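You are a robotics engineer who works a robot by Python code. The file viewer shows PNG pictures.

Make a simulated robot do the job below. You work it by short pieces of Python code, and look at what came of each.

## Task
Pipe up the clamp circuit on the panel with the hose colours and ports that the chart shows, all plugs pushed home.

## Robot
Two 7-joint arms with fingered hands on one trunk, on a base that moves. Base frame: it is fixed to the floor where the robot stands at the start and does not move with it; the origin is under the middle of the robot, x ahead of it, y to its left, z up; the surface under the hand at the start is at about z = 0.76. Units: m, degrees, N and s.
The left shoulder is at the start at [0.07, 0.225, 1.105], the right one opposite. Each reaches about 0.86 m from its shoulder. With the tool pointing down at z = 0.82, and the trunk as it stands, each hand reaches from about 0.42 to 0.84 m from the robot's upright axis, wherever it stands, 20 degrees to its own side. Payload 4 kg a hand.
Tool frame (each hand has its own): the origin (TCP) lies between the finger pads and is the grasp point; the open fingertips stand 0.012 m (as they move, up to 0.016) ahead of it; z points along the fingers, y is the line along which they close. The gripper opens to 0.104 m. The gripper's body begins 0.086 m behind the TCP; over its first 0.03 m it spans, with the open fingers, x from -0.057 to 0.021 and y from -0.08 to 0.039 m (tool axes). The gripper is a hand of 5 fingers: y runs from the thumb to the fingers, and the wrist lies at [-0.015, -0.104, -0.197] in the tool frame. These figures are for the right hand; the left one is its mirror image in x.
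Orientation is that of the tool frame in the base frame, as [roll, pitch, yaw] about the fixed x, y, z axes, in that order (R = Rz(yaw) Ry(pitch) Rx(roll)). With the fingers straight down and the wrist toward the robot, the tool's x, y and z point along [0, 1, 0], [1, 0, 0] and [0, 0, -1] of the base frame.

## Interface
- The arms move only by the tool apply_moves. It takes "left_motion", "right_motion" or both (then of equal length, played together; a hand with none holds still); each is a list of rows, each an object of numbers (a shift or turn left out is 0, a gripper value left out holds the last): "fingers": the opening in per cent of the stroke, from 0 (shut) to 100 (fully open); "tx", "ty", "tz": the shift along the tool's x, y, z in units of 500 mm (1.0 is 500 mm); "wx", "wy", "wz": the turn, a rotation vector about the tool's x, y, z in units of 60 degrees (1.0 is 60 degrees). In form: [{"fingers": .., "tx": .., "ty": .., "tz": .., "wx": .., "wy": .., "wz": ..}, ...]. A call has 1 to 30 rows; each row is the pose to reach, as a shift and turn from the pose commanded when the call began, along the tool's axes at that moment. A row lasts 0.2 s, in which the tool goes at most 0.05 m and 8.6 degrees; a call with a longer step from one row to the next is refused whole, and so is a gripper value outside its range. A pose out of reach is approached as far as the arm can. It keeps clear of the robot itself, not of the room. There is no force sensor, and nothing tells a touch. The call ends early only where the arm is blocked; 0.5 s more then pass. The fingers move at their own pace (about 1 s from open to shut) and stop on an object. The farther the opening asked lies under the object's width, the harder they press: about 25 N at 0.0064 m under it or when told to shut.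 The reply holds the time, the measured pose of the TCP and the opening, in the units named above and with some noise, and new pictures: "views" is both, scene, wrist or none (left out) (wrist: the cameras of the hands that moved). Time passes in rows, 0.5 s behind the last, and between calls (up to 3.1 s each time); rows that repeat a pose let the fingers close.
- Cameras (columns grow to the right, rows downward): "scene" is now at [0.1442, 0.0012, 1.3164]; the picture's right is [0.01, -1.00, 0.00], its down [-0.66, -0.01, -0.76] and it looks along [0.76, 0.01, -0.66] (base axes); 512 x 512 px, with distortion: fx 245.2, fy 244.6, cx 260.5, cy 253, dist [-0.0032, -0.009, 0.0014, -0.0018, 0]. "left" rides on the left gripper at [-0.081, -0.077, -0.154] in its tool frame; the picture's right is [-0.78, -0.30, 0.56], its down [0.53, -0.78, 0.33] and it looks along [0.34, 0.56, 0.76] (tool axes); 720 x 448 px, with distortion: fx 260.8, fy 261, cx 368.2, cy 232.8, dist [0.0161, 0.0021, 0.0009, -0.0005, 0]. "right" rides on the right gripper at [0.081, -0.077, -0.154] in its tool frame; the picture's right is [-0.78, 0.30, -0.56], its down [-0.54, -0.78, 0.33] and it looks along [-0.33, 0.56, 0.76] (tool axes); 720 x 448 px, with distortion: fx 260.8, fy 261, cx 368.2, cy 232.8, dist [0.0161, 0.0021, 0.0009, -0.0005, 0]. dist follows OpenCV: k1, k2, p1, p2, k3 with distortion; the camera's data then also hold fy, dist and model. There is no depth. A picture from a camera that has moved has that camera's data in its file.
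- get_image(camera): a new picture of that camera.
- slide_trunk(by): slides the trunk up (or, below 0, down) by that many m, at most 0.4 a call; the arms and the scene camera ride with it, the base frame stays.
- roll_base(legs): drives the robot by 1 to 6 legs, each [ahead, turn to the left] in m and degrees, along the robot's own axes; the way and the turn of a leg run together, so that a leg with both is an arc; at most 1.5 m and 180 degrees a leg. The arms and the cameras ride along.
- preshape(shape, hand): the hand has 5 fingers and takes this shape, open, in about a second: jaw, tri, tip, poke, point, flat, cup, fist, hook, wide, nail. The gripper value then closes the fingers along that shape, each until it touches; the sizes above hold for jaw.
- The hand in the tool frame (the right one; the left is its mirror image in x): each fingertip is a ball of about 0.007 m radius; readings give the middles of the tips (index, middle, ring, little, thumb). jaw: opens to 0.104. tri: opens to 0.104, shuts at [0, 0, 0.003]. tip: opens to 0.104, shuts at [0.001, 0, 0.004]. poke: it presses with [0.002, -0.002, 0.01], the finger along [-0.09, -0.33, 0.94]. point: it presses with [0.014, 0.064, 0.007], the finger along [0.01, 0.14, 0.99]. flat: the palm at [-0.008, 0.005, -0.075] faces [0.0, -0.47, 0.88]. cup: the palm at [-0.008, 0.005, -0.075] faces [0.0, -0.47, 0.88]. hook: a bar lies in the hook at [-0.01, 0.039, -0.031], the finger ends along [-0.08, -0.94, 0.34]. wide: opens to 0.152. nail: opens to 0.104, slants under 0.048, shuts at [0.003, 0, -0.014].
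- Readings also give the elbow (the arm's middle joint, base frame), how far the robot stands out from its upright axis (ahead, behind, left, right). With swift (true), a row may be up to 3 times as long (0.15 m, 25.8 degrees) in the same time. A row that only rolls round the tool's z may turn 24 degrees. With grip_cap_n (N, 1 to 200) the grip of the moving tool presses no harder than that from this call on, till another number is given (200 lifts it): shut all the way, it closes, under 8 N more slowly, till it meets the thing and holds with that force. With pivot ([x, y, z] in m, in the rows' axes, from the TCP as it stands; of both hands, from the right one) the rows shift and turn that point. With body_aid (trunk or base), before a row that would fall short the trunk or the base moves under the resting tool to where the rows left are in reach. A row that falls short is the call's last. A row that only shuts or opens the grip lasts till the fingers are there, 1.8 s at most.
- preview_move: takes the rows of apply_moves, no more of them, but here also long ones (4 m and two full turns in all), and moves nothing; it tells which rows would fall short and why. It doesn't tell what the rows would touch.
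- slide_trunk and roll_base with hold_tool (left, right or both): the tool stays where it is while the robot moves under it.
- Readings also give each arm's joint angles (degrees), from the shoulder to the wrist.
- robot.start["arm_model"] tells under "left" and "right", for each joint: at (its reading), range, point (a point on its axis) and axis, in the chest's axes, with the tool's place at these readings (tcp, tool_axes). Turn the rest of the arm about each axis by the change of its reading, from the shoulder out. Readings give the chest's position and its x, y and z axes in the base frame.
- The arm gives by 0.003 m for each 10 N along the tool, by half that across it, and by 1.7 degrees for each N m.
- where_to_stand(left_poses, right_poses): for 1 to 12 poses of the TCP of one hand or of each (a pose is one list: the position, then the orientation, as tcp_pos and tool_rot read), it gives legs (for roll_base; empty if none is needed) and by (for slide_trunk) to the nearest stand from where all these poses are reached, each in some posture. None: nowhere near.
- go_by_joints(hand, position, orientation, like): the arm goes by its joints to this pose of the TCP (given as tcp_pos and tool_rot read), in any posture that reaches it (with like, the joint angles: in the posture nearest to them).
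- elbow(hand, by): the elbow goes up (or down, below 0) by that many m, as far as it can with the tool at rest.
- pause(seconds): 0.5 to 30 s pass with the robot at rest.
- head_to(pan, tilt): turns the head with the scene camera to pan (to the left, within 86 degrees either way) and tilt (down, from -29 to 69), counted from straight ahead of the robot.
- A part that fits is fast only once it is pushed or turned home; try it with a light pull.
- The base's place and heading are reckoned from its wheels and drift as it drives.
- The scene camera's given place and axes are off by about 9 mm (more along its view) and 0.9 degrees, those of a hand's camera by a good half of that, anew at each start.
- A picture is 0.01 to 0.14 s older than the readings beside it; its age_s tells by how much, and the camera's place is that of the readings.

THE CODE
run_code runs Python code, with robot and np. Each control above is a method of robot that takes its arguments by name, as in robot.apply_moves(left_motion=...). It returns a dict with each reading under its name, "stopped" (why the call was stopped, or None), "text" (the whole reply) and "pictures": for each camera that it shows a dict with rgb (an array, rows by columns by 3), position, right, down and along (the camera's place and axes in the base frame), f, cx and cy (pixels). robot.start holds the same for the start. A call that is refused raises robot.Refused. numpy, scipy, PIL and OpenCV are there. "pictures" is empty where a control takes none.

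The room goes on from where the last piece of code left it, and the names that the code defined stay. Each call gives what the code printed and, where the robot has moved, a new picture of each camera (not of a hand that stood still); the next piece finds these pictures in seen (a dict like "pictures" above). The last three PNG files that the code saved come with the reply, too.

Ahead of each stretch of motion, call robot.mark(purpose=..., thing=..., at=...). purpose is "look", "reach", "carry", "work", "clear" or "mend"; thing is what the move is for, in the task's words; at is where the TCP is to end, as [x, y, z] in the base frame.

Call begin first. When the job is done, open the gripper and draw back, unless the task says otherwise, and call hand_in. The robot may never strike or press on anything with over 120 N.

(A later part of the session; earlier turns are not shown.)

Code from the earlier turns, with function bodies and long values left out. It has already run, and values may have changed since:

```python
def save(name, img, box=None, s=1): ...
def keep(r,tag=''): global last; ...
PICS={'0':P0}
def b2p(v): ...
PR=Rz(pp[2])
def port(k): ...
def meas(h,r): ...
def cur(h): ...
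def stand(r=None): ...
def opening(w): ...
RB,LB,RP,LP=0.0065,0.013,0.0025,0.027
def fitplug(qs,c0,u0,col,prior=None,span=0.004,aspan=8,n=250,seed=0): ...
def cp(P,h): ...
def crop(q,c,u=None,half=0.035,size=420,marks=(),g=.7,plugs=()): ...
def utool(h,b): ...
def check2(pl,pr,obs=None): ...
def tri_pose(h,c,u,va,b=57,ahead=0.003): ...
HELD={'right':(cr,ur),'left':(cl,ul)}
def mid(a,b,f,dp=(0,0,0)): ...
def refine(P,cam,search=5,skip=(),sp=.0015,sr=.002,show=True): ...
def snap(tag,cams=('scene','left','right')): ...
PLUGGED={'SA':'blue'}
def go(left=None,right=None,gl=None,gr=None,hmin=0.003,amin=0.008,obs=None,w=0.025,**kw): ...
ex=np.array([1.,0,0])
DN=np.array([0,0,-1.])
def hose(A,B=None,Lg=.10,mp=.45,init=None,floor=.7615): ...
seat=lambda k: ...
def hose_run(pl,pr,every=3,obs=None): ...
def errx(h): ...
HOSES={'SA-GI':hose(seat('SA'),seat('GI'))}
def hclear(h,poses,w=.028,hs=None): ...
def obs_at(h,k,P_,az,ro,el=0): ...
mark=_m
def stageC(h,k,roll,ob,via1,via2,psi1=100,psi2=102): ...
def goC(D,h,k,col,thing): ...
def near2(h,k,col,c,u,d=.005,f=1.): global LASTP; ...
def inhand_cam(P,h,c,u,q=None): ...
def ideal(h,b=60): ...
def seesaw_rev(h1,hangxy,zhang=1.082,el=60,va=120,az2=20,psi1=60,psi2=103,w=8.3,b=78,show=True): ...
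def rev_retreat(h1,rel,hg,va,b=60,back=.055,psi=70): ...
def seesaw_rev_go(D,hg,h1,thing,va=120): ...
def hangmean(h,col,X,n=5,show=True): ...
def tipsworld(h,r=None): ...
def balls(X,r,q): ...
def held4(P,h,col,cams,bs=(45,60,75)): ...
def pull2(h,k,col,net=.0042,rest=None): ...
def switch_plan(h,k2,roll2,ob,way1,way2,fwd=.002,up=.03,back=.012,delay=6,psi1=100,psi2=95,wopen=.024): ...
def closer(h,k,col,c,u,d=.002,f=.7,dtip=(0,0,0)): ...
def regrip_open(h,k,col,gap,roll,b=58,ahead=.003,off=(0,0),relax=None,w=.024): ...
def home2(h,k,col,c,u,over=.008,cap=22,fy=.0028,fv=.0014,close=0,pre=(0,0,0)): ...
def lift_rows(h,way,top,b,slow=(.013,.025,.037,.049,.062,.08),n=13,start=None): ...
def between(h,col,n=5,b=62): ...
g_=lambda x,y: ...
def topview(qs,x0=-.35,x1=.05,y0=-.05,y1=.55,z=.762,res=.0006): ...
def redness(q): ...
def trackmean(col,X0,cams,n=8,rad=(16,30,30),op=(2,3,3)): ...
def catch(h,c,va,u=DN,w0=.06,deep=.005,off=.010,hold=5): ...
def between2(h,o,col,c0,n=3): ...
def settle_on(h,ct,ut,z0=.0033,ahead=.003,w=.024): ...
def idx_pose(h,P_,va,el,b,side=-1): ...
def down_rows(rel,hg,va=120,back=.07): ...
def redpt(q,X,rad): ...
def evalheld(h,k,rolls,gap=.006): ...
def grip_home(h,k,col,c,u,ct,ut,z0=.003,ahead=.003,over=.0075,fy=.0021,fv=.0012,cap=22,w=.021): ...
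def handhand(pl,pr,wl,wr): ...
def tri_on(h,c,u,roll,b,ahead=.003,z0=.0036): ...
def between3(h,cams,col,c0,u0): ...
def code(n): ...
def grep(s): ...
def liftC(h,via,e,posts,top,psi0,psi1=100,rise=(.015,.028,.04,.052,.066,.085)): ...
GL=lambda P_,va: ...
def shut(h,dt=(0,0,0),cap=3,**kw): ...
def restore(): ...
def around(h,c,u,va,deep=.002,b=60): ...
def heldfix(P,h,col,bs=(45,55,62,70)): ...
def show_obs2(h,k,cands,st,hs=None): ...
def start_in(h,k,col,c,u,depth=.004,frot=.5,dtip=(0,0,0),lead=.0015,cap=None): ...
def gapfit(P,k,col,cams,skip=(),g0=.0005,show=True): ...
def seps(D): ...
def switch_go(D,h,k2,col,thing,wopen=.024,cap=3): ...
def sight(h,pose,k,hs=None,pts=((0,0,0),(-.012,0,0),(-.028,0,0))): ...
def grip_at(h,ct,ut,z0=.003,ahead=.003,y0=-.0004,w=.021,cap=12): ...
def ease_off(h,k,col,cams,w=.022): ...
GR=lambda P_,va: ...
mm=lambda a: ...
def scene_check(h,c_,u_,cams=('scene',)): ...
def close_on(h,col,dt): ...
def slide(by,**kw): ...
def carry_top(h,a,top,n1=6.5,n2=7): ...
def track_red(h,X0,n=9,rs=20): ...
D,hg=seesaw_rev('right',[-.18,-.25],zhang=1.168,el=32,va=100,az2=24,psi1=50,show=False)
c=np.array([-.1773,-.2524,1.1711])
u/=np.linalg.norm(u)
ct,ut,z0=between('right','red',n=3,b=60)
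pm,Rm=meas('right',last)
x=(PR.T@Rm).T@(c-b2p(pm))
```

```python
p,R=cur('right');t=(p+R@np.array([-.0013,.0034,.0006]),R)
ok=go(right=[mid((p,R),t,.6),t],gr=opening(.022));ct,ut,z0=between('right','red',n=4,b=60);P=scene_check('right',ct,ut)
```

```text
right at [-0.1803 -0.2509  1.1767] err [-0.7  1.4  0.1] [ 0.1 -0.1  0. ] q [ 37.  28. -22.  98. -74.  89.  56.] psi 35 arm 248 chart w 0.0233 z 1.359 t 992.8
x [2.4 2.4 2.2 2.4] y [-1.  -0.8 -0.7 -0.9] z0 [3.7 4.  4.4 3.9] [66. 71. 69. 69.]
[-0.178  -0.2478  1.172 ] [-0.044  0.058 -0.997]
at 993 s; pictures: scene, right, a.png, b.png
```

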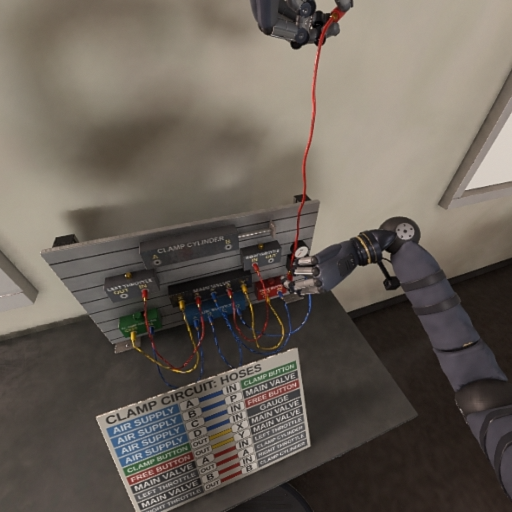

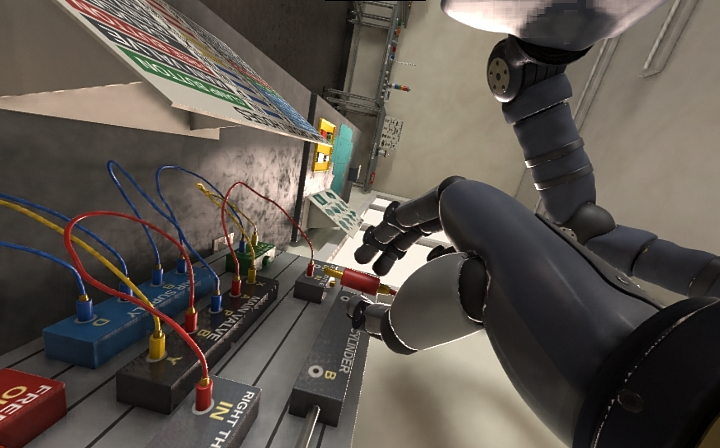

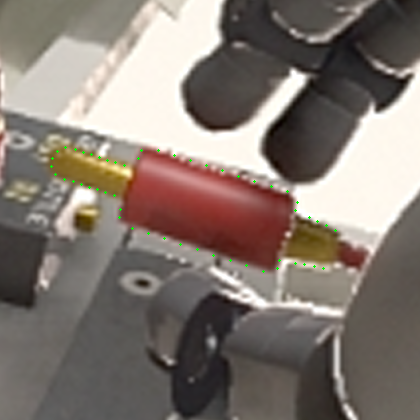

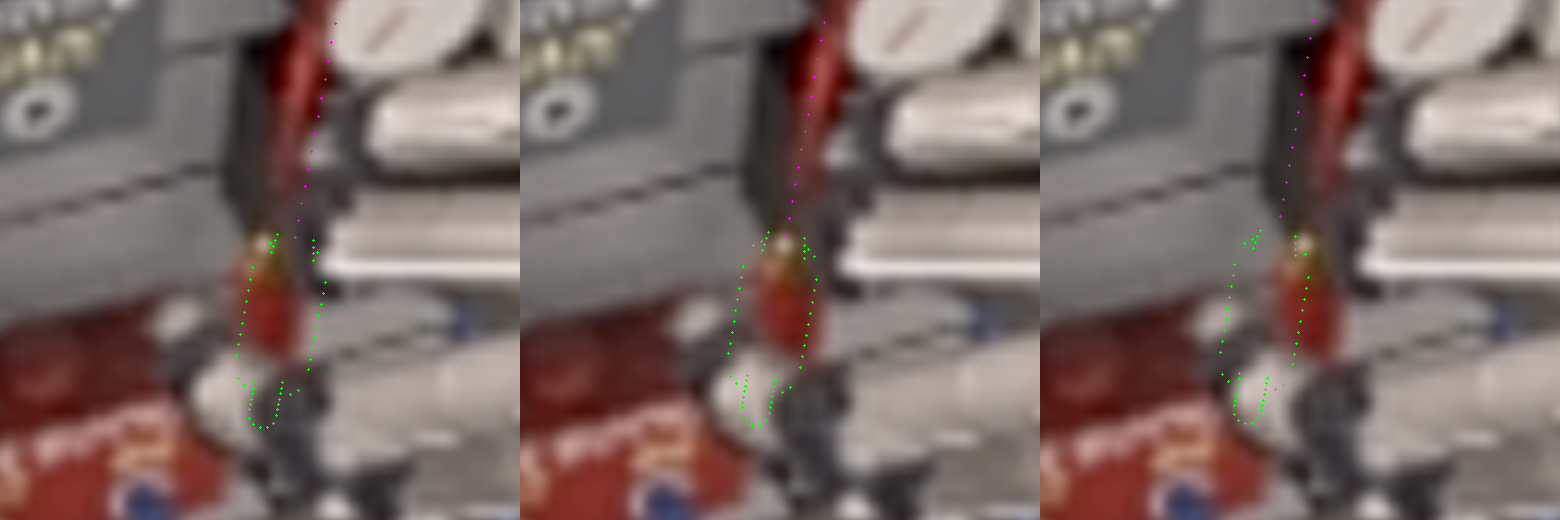

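```python
o2=close_on('right','red',(0,-.0001,-.0006))
```

```text
right at [-0.1806 -0.2514  1.1769] err [-1.   0.6 -0.2] [ 0.1 -0.   0.1] q [ 37.  28. -22.  98. -74.  89.  56.] psi 35 arm 248 chart w 0.0097 z 1.359 t 994.5
index 23.7 middle 24.3 [[0.0091, 0.0107, 0.0043], [-0.0085, 0.0113, 0.0038], [-0.0004, -0.013, 0.0028]]
45 [ 3.3 -0.9  5.3] yaw 5.3 [np.float64(51.0)] z0 2.0
55 [ 3.1 -0.8  5.9] yaw -0.0 [np.float64(52.0)] z0 3.8
62 [ 3.6 -1.   5.3] yaw -2.1 [np.float64(52.0)] z0 3.4
70 [ 3.5 -1.   5.2] yaw -5.3 [np.float64(51.0)] z0 3.9
[-0.1786 -0.2489  1.1711] [ 0.021  0.103 -0.994]
at 995 s; pictures: scene, right, a.png, b.png
```

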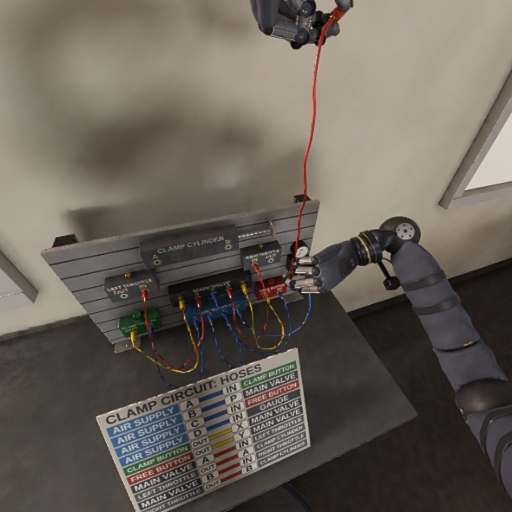

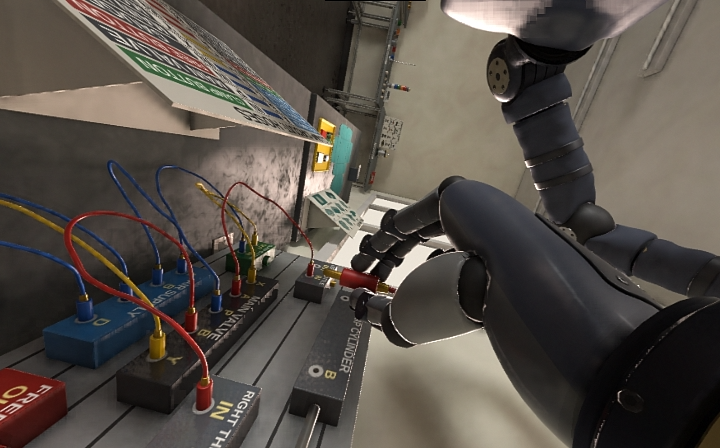

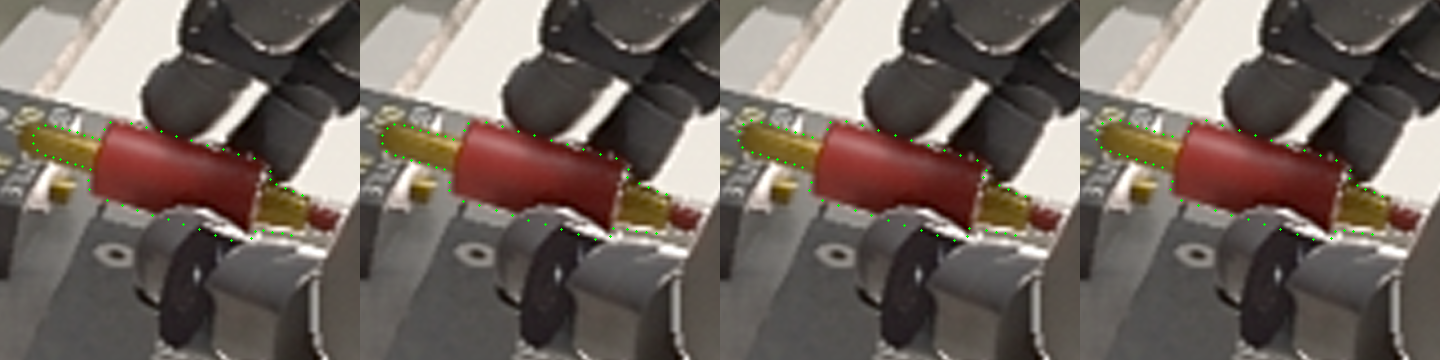

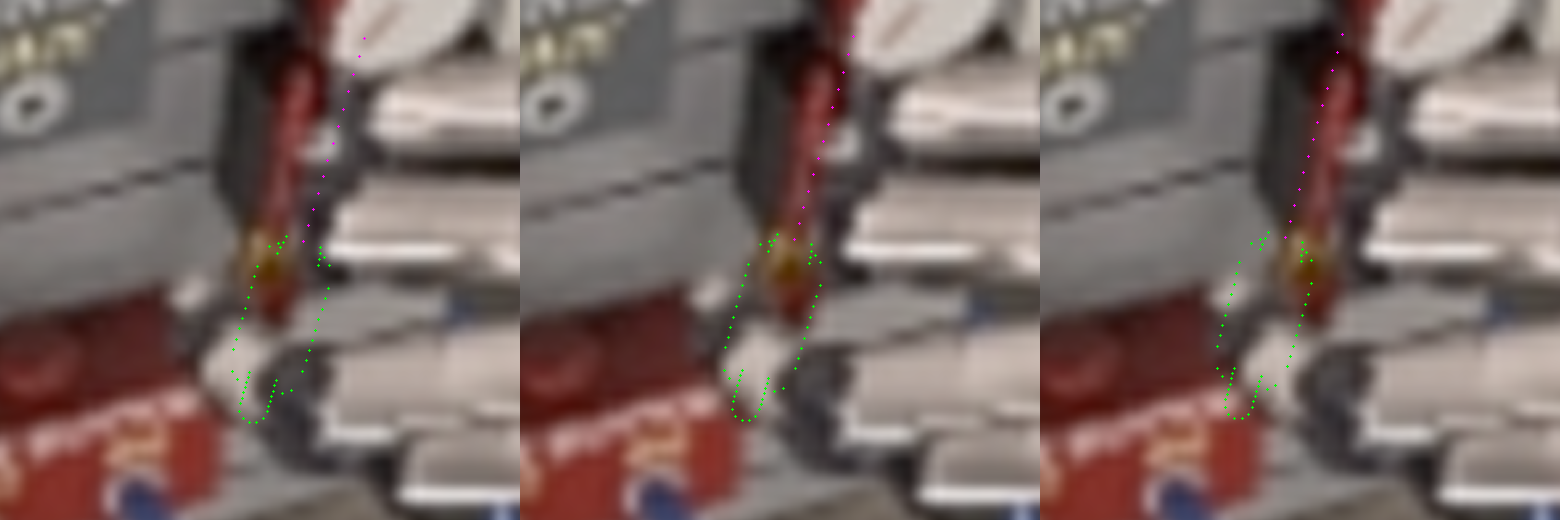

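```python
u_=utool('right',58);u_[1]=-.01;HELD['right']=(np.array([.0033,-.0009,.0055]),u_/np.linalg.norm(u_))
u_=utool('left',60);u_[1]=-.03;HELD['left']=(np.array([-.004,-.0009,.0052]),u_/np.linalg.norm(u_))
evalheld('right','RO',(20,30,40),gap=0.)
for P_,az,ro,el in(([-.115,.172,.035],28,52,0),([-.115,.172,.05],28,56,0),([-.12,.165,.05],27,58,0)):
    show_obs2('left','RO',[(P_,az,ro,el)],stand());print(sight('left',obs_at('left','RO',P_,az,ro,el),'RO'))
ob=obs_at('left','RO',[-.115,.172,.045],28,55);print(cur('left')[0],cur('right')[0],ob[0])
D=stageC('right','RO',28,ob,[np.array([-.12,-.285,1.15]),np.array([-.075,-.285,1.08])],[np.array([-.12,-.17,1.42]),np.array([-.115,-.115,1.22])],psi1=80,psi2=100)
print(hclear('left',D['left'],.013),hclear('right',D['right'],.013))
```

```text
right RO 20 [[(0, 3, 'rt'), (2, 7, 'rt')], [(0, 3, 'rt'), (2, 7, 'rt')]] hose [31, 34] 60..132(e88) 60..132(e80)
right RO 30 [[(0, 3, 'rt'), (2, 7, 'rt')], [(0, 3, 'rt'), (2, 7, 'rt')]] hose [32, 36] 48..132(e88) 48..132(e80)
right RO 40 [[(0, 3, 'rt'), (2, 7, 'rt')], [(0, 3, 'rt'), (2, 7, 'rt')]] hose [34, 37] 36..132(e87) 36..132(e79)
left RO [-0.115, 0.172, 0.035] 28 52 0 d 0.34 elev 37 graze 17 [532. 307.] hand 97 chart hose 97 36..124(e123)
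[28, 28, 29]
left RO [-0.115, 0.172, 0.05] 28 56 0 d 0.36 elev 37 graze 15 [516. 294.] hand 97 cyl hose 111 24..120(e124)
[28, 28, 28]
left RO [-0.12, 0.165, 0.05] 27 58 0 d 0.35 elev 37 graze 16 [514. 287.] hand 100 chart hose 111 24..124(e125)
[28, 28, 28]
[-0.1385 -0.2859  1.5868] [-0.1806 -0.2514  1.1769] [-0.115  -0.11    1.0928]
way (np.float64(0.05465959785432198), 0, 0.01)
way (np.float64(0.08508624247803574), 0, 0.01)
left n 23 min mg 33 arm 184 hand 81 minq6 62 end q [  79.   49.  -98.  124. -131.   62.   16.]
right n 23 min mg 10 arm 158 hand 36 minq6 89 end q [  52.   18.  -57.   88. -152.   91.  -41.]
sep 125
0 dist 0.414 ends 0.384 low 1.192 xmin -0.187 clear L 25 R 14 room 173 cyl
2 dist 0.383 ends 0.355 low 1.188 xmin -0.205 clear L 21 R 15 room 161 cyl
4 dist 0.351 ends 0.326 low 1.180 xmin -0.212 clear L 20 R 15 room 146 cyl
6 dist 0.324 ends 0.301 low 1.170 xmin -0.214 clear L 20 R 16 room 133 cyl
8 dist 0.297 ends 0.277 low 1.159 xmin -0.213 clear L 20 R 17 room 119 cyl
10 dist 0.273 ends 0.257 low 1.143 xmin -0.212 clear L 20 R 18 room 107 cyl
12 dist 0.255 ends 0.243 low 1.123 xmin -0.211 clear L 21 R 19 room 96 cyl
14 dist 0.238 ends 0.231 low 1.098 xmin -0.214 clear L 22 R 19 room 81 pRI
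16 dist 0.220 ends 0.217 low 1.065 xmin -0.219 clear L 22 R 20 room 65 chart
18 dist 0.203 ends 0.204 low 1.034 xmin -0.222 clear L 23 R 21 room 42 chart
20 dist 0.190 ends 0.195 low 1.006 xmin -0.225 clear L 24 R 21 room 32 chart
22 dist 0.187 ends 0.193 low 0.993 xmin -0.226 clear L 25 R 22 room 34 chart
111 31
[505, 492, 474, 456, 438, 420, 400, 379, 357, 336, 315, 294, 274, 254, 234, 216, 197, 179, 163, 143, 126, 116, 111] [146, 143, 136, 130, 124, 118, 112, 107, 101, 95, 86, 77, 68, 61, 54, 49, 46, 45, 42, 37, 34, 32, 31]
at 995 s; pictures: none, as the robot has not moved
```

```python
r=goC(D,'right','RO','red','red plug to right throttle OUT')
if r is not None:
    c,u=r;P=PICS['m1'];_=inhand_cam(P,'right',c,u,q=refine(P,'right',show=False));print(last['left_fingertips'],last['right_fingertips']);save('b.png',gapfit(P,'RI','red',('left','right')))
```

```text
left at [-0.115  -0.11    1.0928] err [0.3 0.2 0.2] [0.1 0.3 0.1] q [  86.   48. -105.  124. -130.   59.   19.] psi 97 arm 184 cyl w 0.0075 z 1.359 t 999.6
right at [-0.0467 -0.2841  1.05  ] err [-0.5  0.4 -0.6] [0.1 0.  0.1] q [  63.   23.  -73.   88. -141.   84.  -31.] psi 69 arm 160 cyl w 0.0101 z 1.359 t 999.6
right no rings
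left CB shift [-0.2  0.4 -0.7] [0.01 0.01 0.  ] res 0.01
tip-port mm [-14.3   0.8  -1.5] az 1.7 el -1.3 vs held [-0.3  0.8 -1.5] [54.0, 56.0]
right no rings
in hand [ 3.6 -0.5  6. ] z0 3.6 b 56.2 yaw -1.4 tips(i,m,t) s [  2.7 -11.5  -4.8] v [ 4.  -4.9  0.4] y [ 10.3  11.8 -12.5] hand-cmd [-0.8  0.3 -0.5]
[[-0.0089, 0.0111, 0.0038], [0.0089, 0.009, 0.0034], [0.0248, -0.0058, -0.0611], [0.0373, -0.007, -0.0659], [-0.0002, -0.0138, 0.003]] [[0.0082, 0.0098, 0.0043], [-0.0085, 0.0113, 0.0038], [-0.0254, -0.0065, -0.0608], [-0.0373, -0.0073, -0.0662], [-0.0004, -0.013, 0.0028]]
left CB shift [-0.2  0.4 -0.7] [0.01 0.01 0.  ] res 0.01
right no rings
RI gap by view [(np.float64(0.25), 46), (np.float64(0.25), 54)]
at 1000 s; pictures: scene, right, left, a.png, b.png
```

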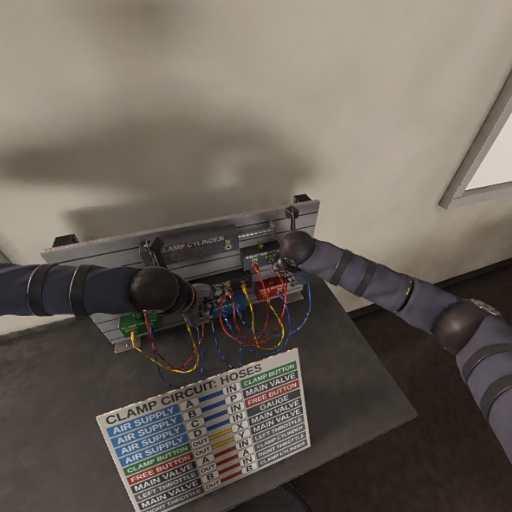

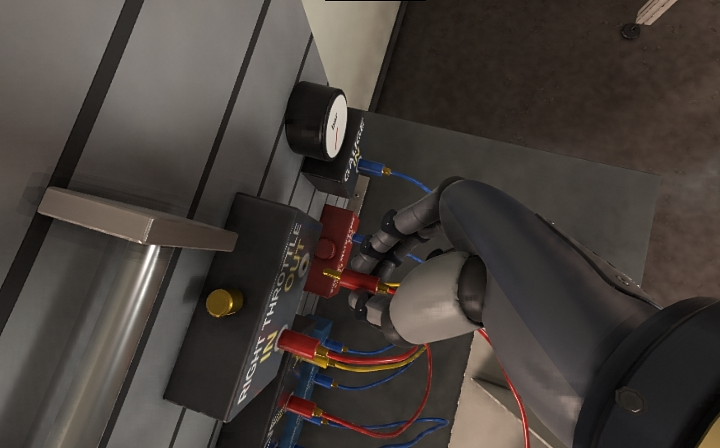

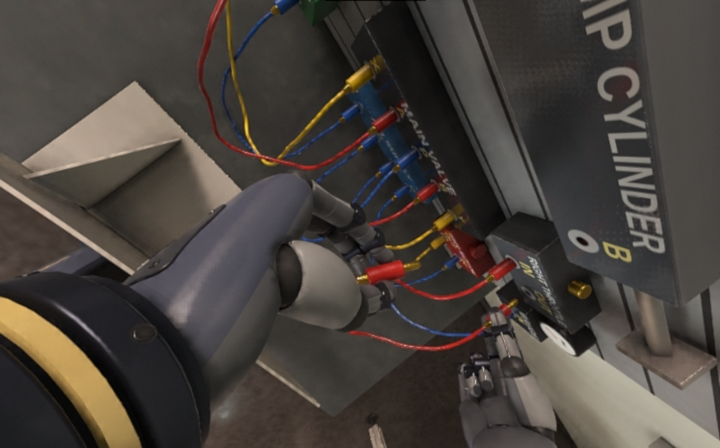

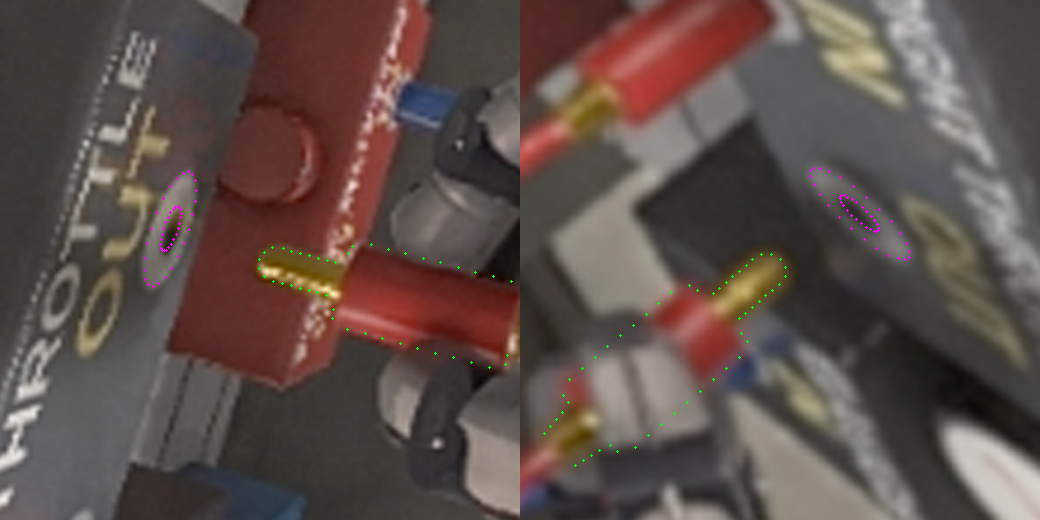

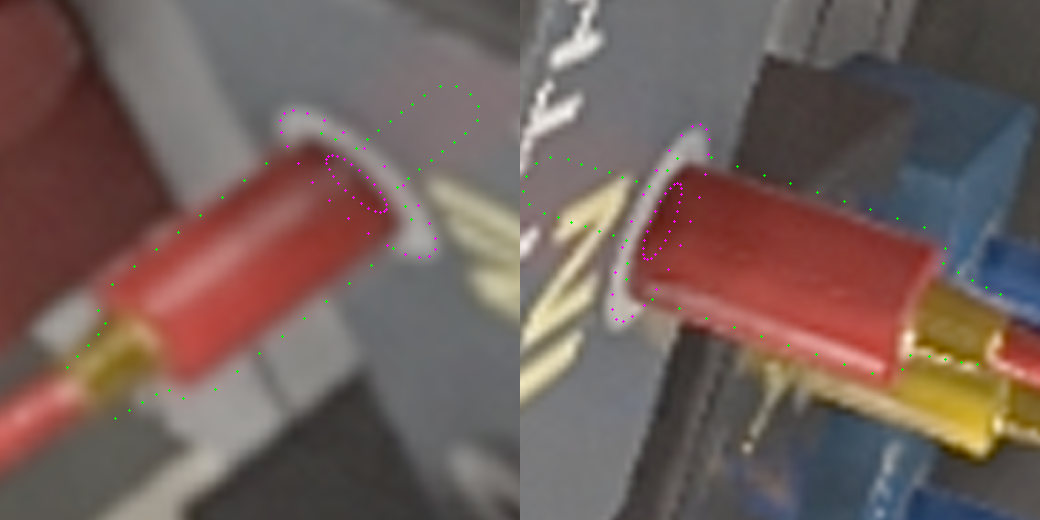

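```python
r=near2('right','RO','red',c,u)
if r: c,u=r;print(((c+LP*u-port('RO'))*1e3).round(1),u.round(3))
```

```text
right no rings
right at [-0.0376 -0.284   1.0508] err [-1.8  0.3 -0.1] [ 0.2 -0.  -0.1] q [  63.   22.  -73.   87. -142.   84.  -29.] psi 68 arm 156 cyl w 0.0101 z 1.359 t 1000.7
track [-0.2  0.1 -0. ] ncc 0.97
track [-0.  -0.3  0.4] ncc 0.98
ball-port mm [-8.8 -0.5  0.8] az -1.1 el 0.2 [57.0, 49.0]
[-6.  -0.5  0.7] [ 1.    -0.011  0.002]
at 1001 s; pictures: scene, right, a.png
```

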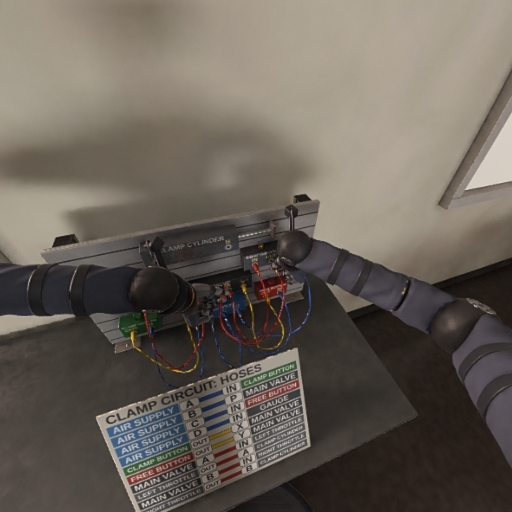

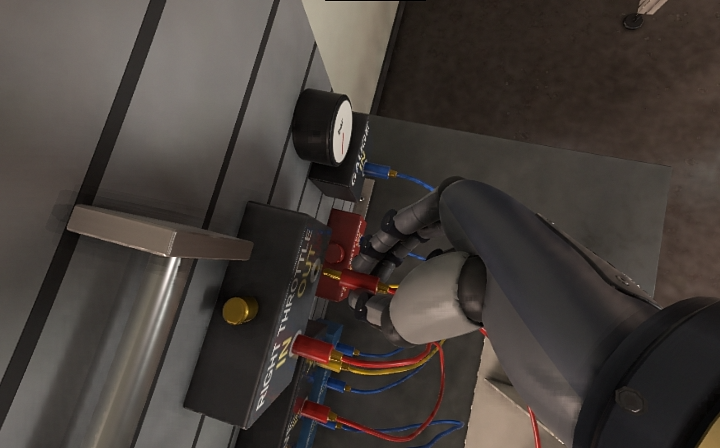

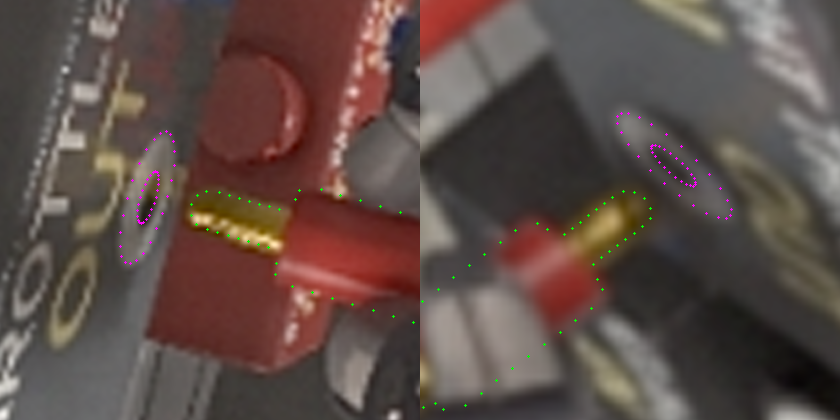

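```python
c,u=start_in('right','RO','red',c,u,depth=.0108,cap=7,dtip=(0,-.0001,-.0001));print(last['right_fingertips'])
```

```text
right at [-0.0265 -0.2835  1.0504] err [-1.7  0.2  0.1] [ 0.3 -0.  -0.4] q [  64.   20.  -73.   84. -142.   83.  -30.] psi 68 arm 146 cyl w 0.0101 z 1.360 t 1002.1
right at [-0.0207 -0.2824  1.051 ] err [-2.9 -0.3 -0.3] [ 0.3  0.  -0.3] q [  64.   19.  -73.   82. -142.   82.  -31.] psi 68 arm 141 cyl w 0.0078 z 1.360 t 1002.9
track [ 0.4  0.6 -0.1] ncc 0.90
track [-0.1  0.1  0.1] ncc 0.95
RO gap 6.6 az -1.7 el 0.9 centre off [ 0.9 -0.3] [30.0, 24.0]
track [ 0.4  0.6 -0.1] ncc 0.90
track [-0.1  0.1  0.1] ncc 0.94
track [ 0.4  0.6 -0.1] ncc 0.89
track [-0.1  0.1  0.1] ncc 0.95
in hand [0.9 0.  5.2] z0 4.6 b 57.8 yaw -0.3 tips(i,m,t) s [ 4.7 -8.6 -2.7] v [ 7.  -4.   0.5] y [ 10.1  10.  -13.4] hand-cmd [-2.5 -0.3 -0.1]
[[0.0087, 0.0101, 0.0018], [-0.0084, 0.01, 0.004], [-0.0243, -0.0048, -0.064], [-0.037, -0.0059, -0.0691], [-0.0011, -0.0134, 0.0033]]
at 1003 s; pictures: scene, right, a.png
```

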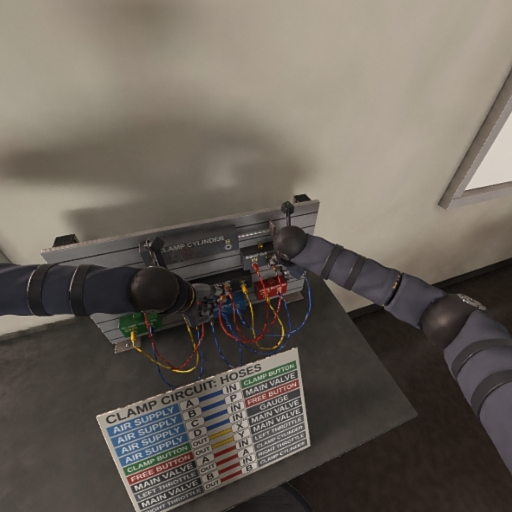

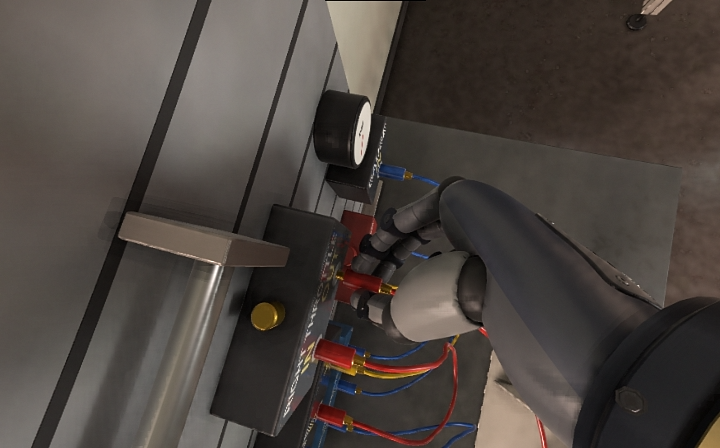

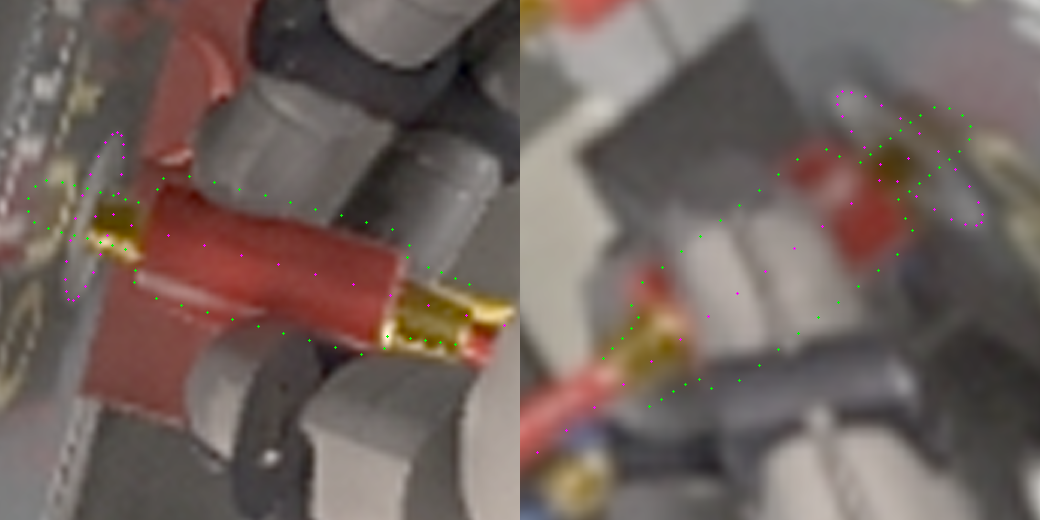

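```python
r=regrip_open('right','RO','red',.0066,28,b=57,ahead=.0038,off=(.0002,0),w=.021)
if r: c,u,ct,ut=r
```

```text
right at [-0.0254 -0.2832  1.0505] err [-2.   0.4 -1.2] [-0.3  0.1 -0.1] q [  64.   20.  -73.   83. -142.   82.  -32.] psi 68 arm 144 cyl w 0.0191 z 1.359 t 1004.5
track [ 0.3  0.2 -0.1] ncc 0.92
track [0.4 0.2 0. ] ncc 0.92
RO gap 6.7 az -2.1 el 0.5 centre off [ 1.2 -0.2] [34.0, 24.0]
track [ 0.3  0.2 -0.1] ncc 0.92
track [0.4 0.2 0. ] ncc 0.92
in hand [ 3.8 -1.   6. ] z0 3.6 b 58.4 yaw 1.5 tips(i,m,t) s [  4.2 -11.4  -6.3] v [ 4.6 -4.7 -0.2] y [ 19.4  18.1 -17.5] hand-cmd [-0.8  0.2 -0.7]
at 1005 s; pictures: scene, right, a.png
```

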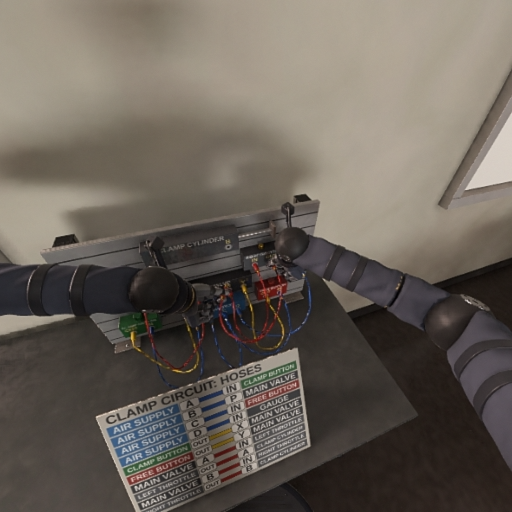

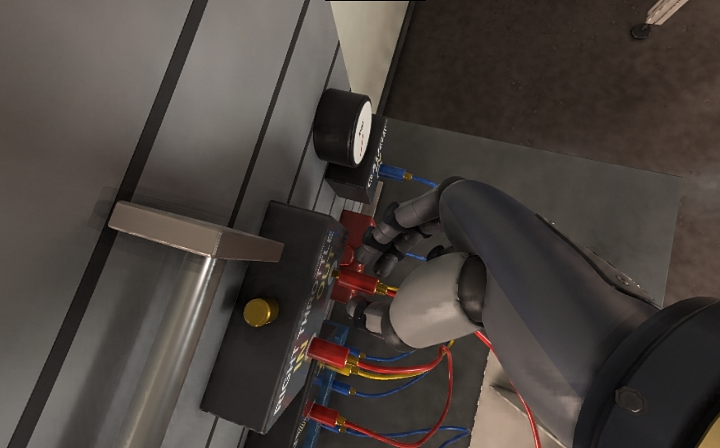

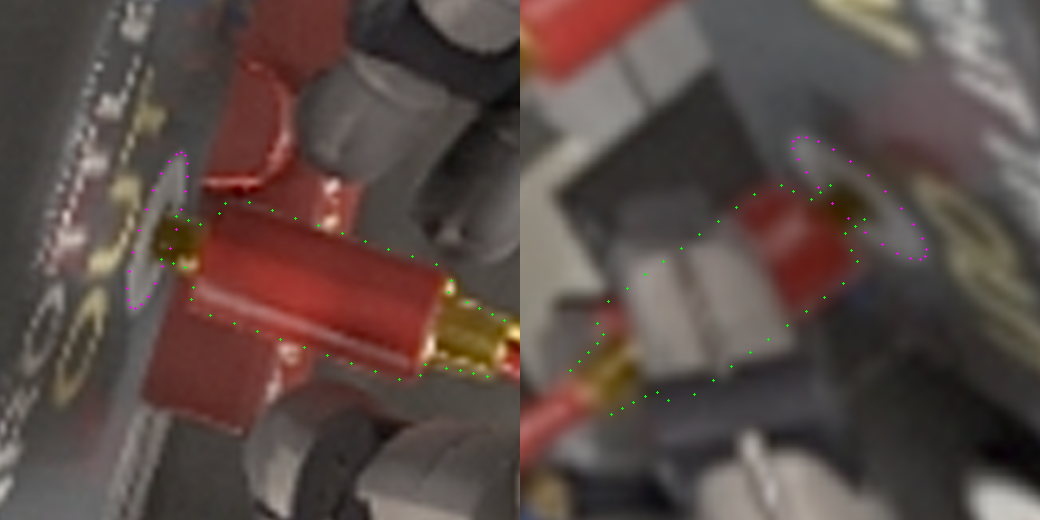

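```python
c,u=grip_home('right','RO','red',c+[0,-.0003,0],u,ct+[0,.0003,0],ut,ahead=.0036,z0=.003,over=.008,fy=.002,fv=.001);print(last['right_fingertips'])
```

```text
right at [-0.0242 -0.2826  1.0502] err [-0.4 -0.3  0.3] [-0.2 -0.  -0.3] q [  64.   20.  -73.   83. -142.   82.  -32.] psi 68 arm 143 cyl w 0.0068 z 1.359 t 1006.3
gaps [22.  21.7]
right at [-0.0094 -0.2813  1.0505] err [-7.4 -1.7  0.3] [ 0.1  0.4 -0.4] q [  65.   18.  -73.   79. -141.   81.  -34.] psi 68 arm 135 cyl w 0.0064 z 1.360 t 1007.7
track [ 0.7  0.1 -0.1] ncc 0.82
track [ 0.   0.3 -0.3] ncc 0.95
RO gap 0.6 az 1.4 el 1.0 centre off [-0.2 -0.2] [18.0, 15.0]
track [ 0.7  0.1 -0.1] ncc 0.82
track [ 0.   0.3 -0.3] ncc 0.95
track [ 0.7  0.1 -0.1] ncc 0.82
track [ 0.   0.3 -0.3] ncc 0.95
in hand [-0.   0.3  3.8] z0 3.8 b 57.3 yaw -2.1 tips(i,m,t) s [ 6.1 -6.1 -2.5] v [ 3.4 -2.   0.7] y [  9.3   9.6 -11.6] hand-cmd [-6.2 -2.2  0.1]
[[0.0072, 0.0096, 0.0044], [-0.006, 0.0099, 0.0024], [-0.0245, -0.0042, -0.0652], [-0.0374, -0.0042, -0.0702], [-0.0021, -0.0113, 0.0017]]
at 1008 s; pictures: scene, right, a.png
```

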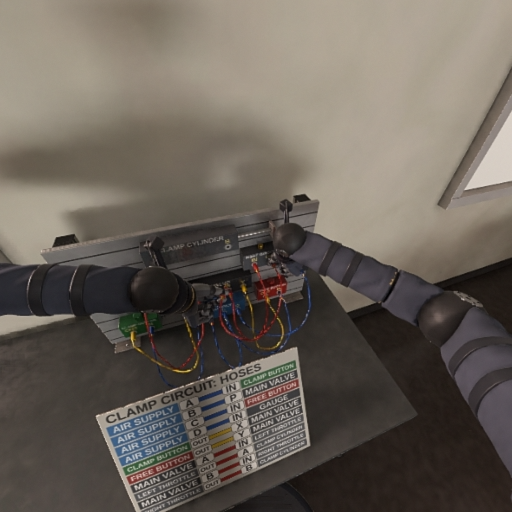

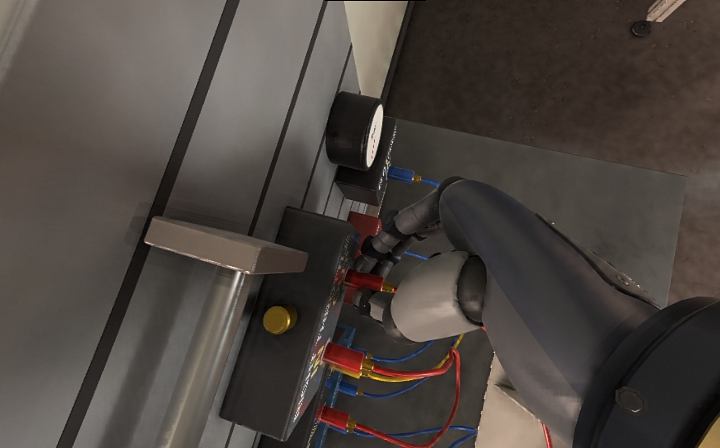

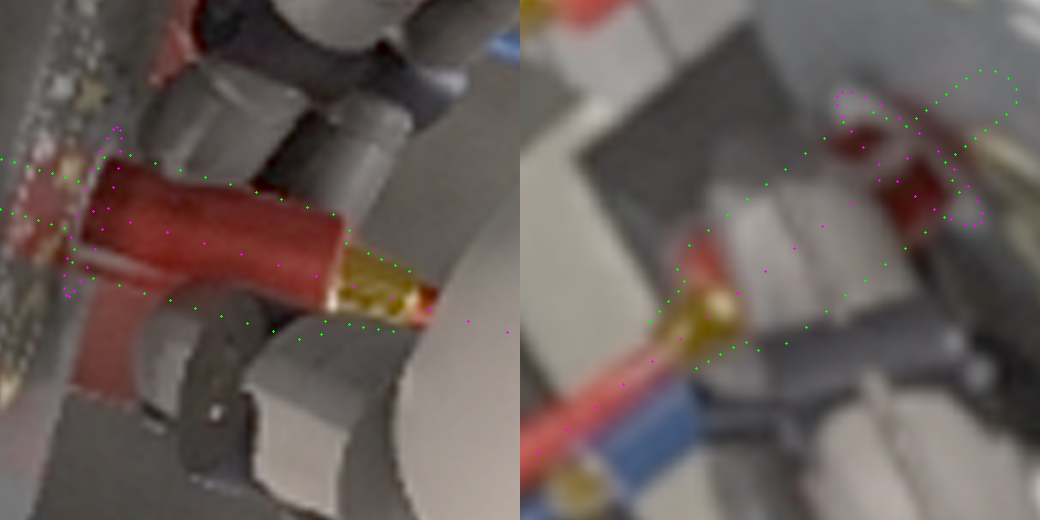

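```python
c,u=pull2('right','RO','red',net=.0036,rest=(-.0005,-.0003,0));print(errx('right'))
PLUGGED['RO']='red';P=PICS['e'];o_,im2=heldfix(P,'left','red',bs=(52,62));save('b.png',im2);print(last['left_fingertips'])
evalheld('left','CB',(25,35,45),gap=0.)
Hr=hose(seat('RO'),(port('CB')-[.04,0,0],ex));hs=list(HOSES.values())+[Hr]
for P_,az,ro,el in(([-.115,.172,.01],28,48,0),([-.115,.172,.025],28,52,0),([-.115,.18,.025],29,55,0)):
    show_obs2('right','CB',[(P_,az,ro,el)],stand(),hs);print(sight('right',obs_at('right','CB',P_,az,ro,el),'CB',hs))
ob=obs_at('right','CB',[-.115,.175,.02],28,52,0)
D=switch_plan('right','CB',35,ob,[([-.075,-.315,1.125],.5)],[([-.085,-.135,1.125],.55)],delay=5,wopen=.022,up=.03,back=.012);print(seps(D))
```

```text
right at [-0.0207 -0.2827  1.0507] err [1.8 1.5 1.3] [ 0.2 -0.2 -0.2] q [  64.   19.  -73.   82. -142.   81.  -32.] psi 68 arm 137 cyl w 0.0051 z 1.360 t 1008.5
track [1.2 0.4 0.1] ncc 0.84
track [ 0.5 -0.   0.4] ncc 0.94
RO gap 0.6 az 0.2 el -1.1 centre off [0.1 0.3] [15.0, 19.0]
track [1.2 0.4 0.1] ncc 0.84
track [ 0.5 -0.   0.4] ncc 0.94
[0.0018 0.0015 0.0013]
52 [-4.6 -1.1  4.4] yaw -1.0 [np.float64(62.0)] z0 0.8
62 [-4.1 -1.   4.4] yaw -5.4 [np.float64(61.0)] z0 2.3
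[[-0.0089, 0.0111, 0.0038], [0.0075, 0.0107, 0.0037], [0.0248, -0.0058, -0.0611], [0.0373, -0.007, -0.0659], [0.0003, -0.0138, 0.0029]]
left CB 25 [[(0, 3, 'cyl'), (2, 7, 'cyl')], [(0, 4, 'cyl'), (2, 7, 'cyl')]] hose [105, 106] 92..140(e90) 88..140(e85)
left CB 35 [[(0, 3, 'cyl'), (2, 7, 'cyl')], [(0, 4, 'cyl'), (2, 7, 'cyl')]] hose [105, 104] 80..140(e97) 76..140(e91)
left CB 45 [[(0, 3, 'cyl'), (2, 7, 'cyl')], [(0, 4, 'cyl'), (2, 7, 'cyl')]] hose [102, 102] 64..136(e102) 60..136(e97)
right CB [-0.115, 0.172, 0.01] 28 48 0 d 0.32 elev 35 graze 17 [177. 332.] hand 101 cyl hose 101 24..124(e97)
[64, 52, 36]
right CB [-0.115, 0.172, 0.025] 28 52 0 d 0.33 elev 35 graze 16 [198. 318.] hand 101 cyl hose 113 28..124(e95)
[64, 52, 36]
right CB [-0.115, 0.18, 0.025] 29 55 0 d 0.34 elev 33 graze 15 [198. 316.] hand 103 cyl hose 116 28..124(e91)
[64, 52, 37]
left n 12 min mg 23 arm 184 hand 36 minq6 60 end q [  92.   22.  -97.   97. -110.   92.   25.]
right n 12 min mg 22 arm 137 hand 8 minq6 75 end q [ 64.  44. -58.  94. -97.  75. -68.]
sep 126
hose [30, 30, 30, 35, 48, 67, 84, 100, 111, 122, 130, 134] [111, 111, 111, 111, 111, 116, 122, 118, 114, 109, 106, 105]
room [1, 1, 1, 3, 11, 28, 47, 63, 79, 93, 102, 106] [98, 98, 98, 98, 98, 95, 87, 76, 65, 52, 41, 35]
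[125, 125, 125, 131, 142, 153, 148, 137, 133, 136, 139, 142]
at 1009 s; pictures: scene, left, a.png, b.png
```

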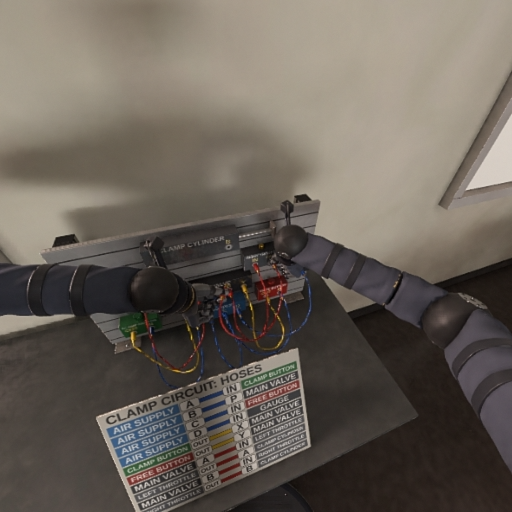

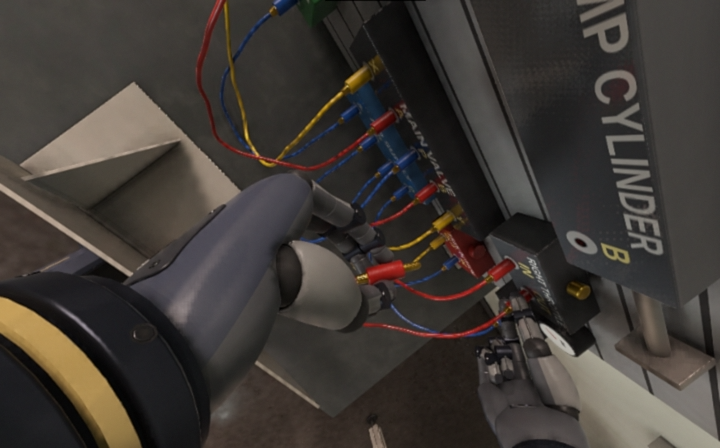

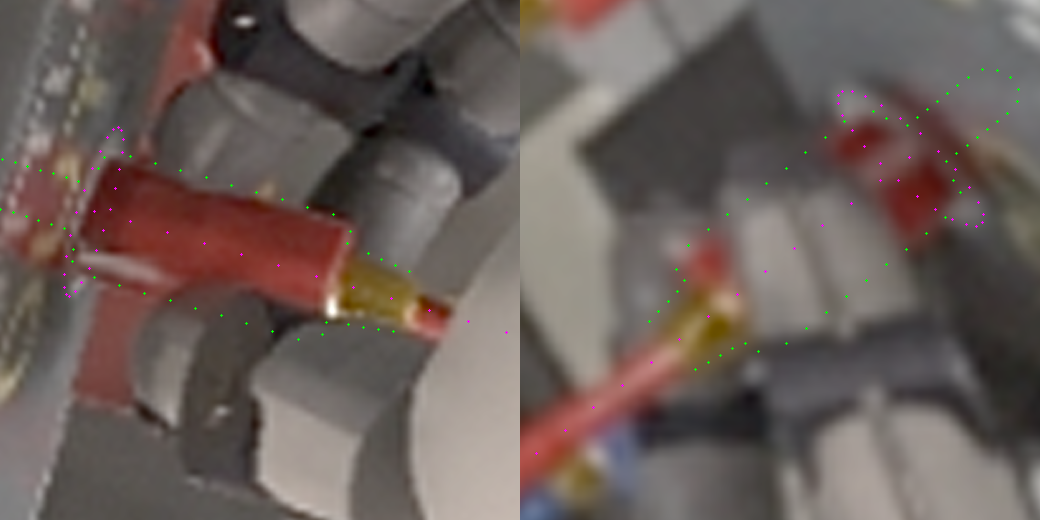

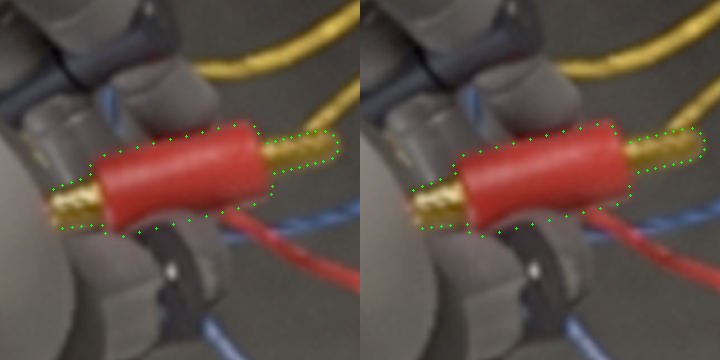

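```python
u_=utool('left',57);u_[1]=-.055;HELD['left']=(np.array([-.0043,-.001,.0046]),u_/np.linalg.norm(u_))
D=switch_plan('right','CB',35,ob,[([-.075,-.315,1.125],.5)],[([-.085,-.135,1.125],.55)],delay=5,wopen=.022,up=.03,back=.012)
r=switch_go(D,'right','CB','red','red plug to clamp cylinder B',wopen=.022)
if r is not None: c,u=r;save('b.png',gapfit(PICS['m1'],'RO','red',('left','right')))
```

```text
left n 12 min mg 22 arm 184 hand 38 minq6 60 end q [  92.   21.  -97.   96. -112.   93.   29.]
right n 12 min mg 22 arm 137 hand 8 minq6 75 end q [ 64.  44. -58.  94. -97.  75. -68.]
sep 126
hose [30, 30, 30, 35, 48, 67, 84, 100, 111, 122, 130, 134] [111, 111, 111, 111, 111, 116, 122, 118, 113, 108, 105, 104]
room [1, 1, 1, 3, 11, 28, 47, 63, 79, 93, 102, 106] [98, 98, 98, 98, 98, 95, 87, 77, 66, 53, 42, 37]
left at [-0.0472 -0.1546  1.1387] err [ 0.3 -1.  -0.9] [-0.1  0.1 -0.1] q [  96.   20. -102.   96. -108.   89.   29.] psi 101 arm 186 cyl w 0.0083 z 1.354 t 1011.5
right at [-0.115  -0.331   1.1578] err [-1.1  0.2 -0.2] [ 0.2  0.1 -0.3] q [ 63.  43. -55.  94. -99.  77. -68.] psi 65 arm 267 panel w 0.0217 z 1.354 t 1011.5
left no rings
right LO shift [-0.3  0.2  0.3] [0.02 0.   0.02] res 0.01
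tip-port mm [-14.1  -1.1  -1.3] az -1.4 el -2.8 vs held [-0.1 -1.1 -1.3] [62.0, 51.0]
in hand [-4.1 -0.6  4.5] z0 1.6 b 54.0 yaw -2.6 tips(i,m,t) s [  3.  -10.3  -3.9] v [ 3.4 -6.1 -1.2] y [ 11.7  11.3 -13.2] hand-cmd [ 0.2 -0.7  0.3]
left no rings
right LO shift [-0.3  0.2  0.3] [0.02 0.   0.02] res 0.01
RO gap by view [(np.float64(0.0), 43), (np.float64(0.5), 58)]
at 1012 s; pictures: scene, right, left, a.png, b.png
```

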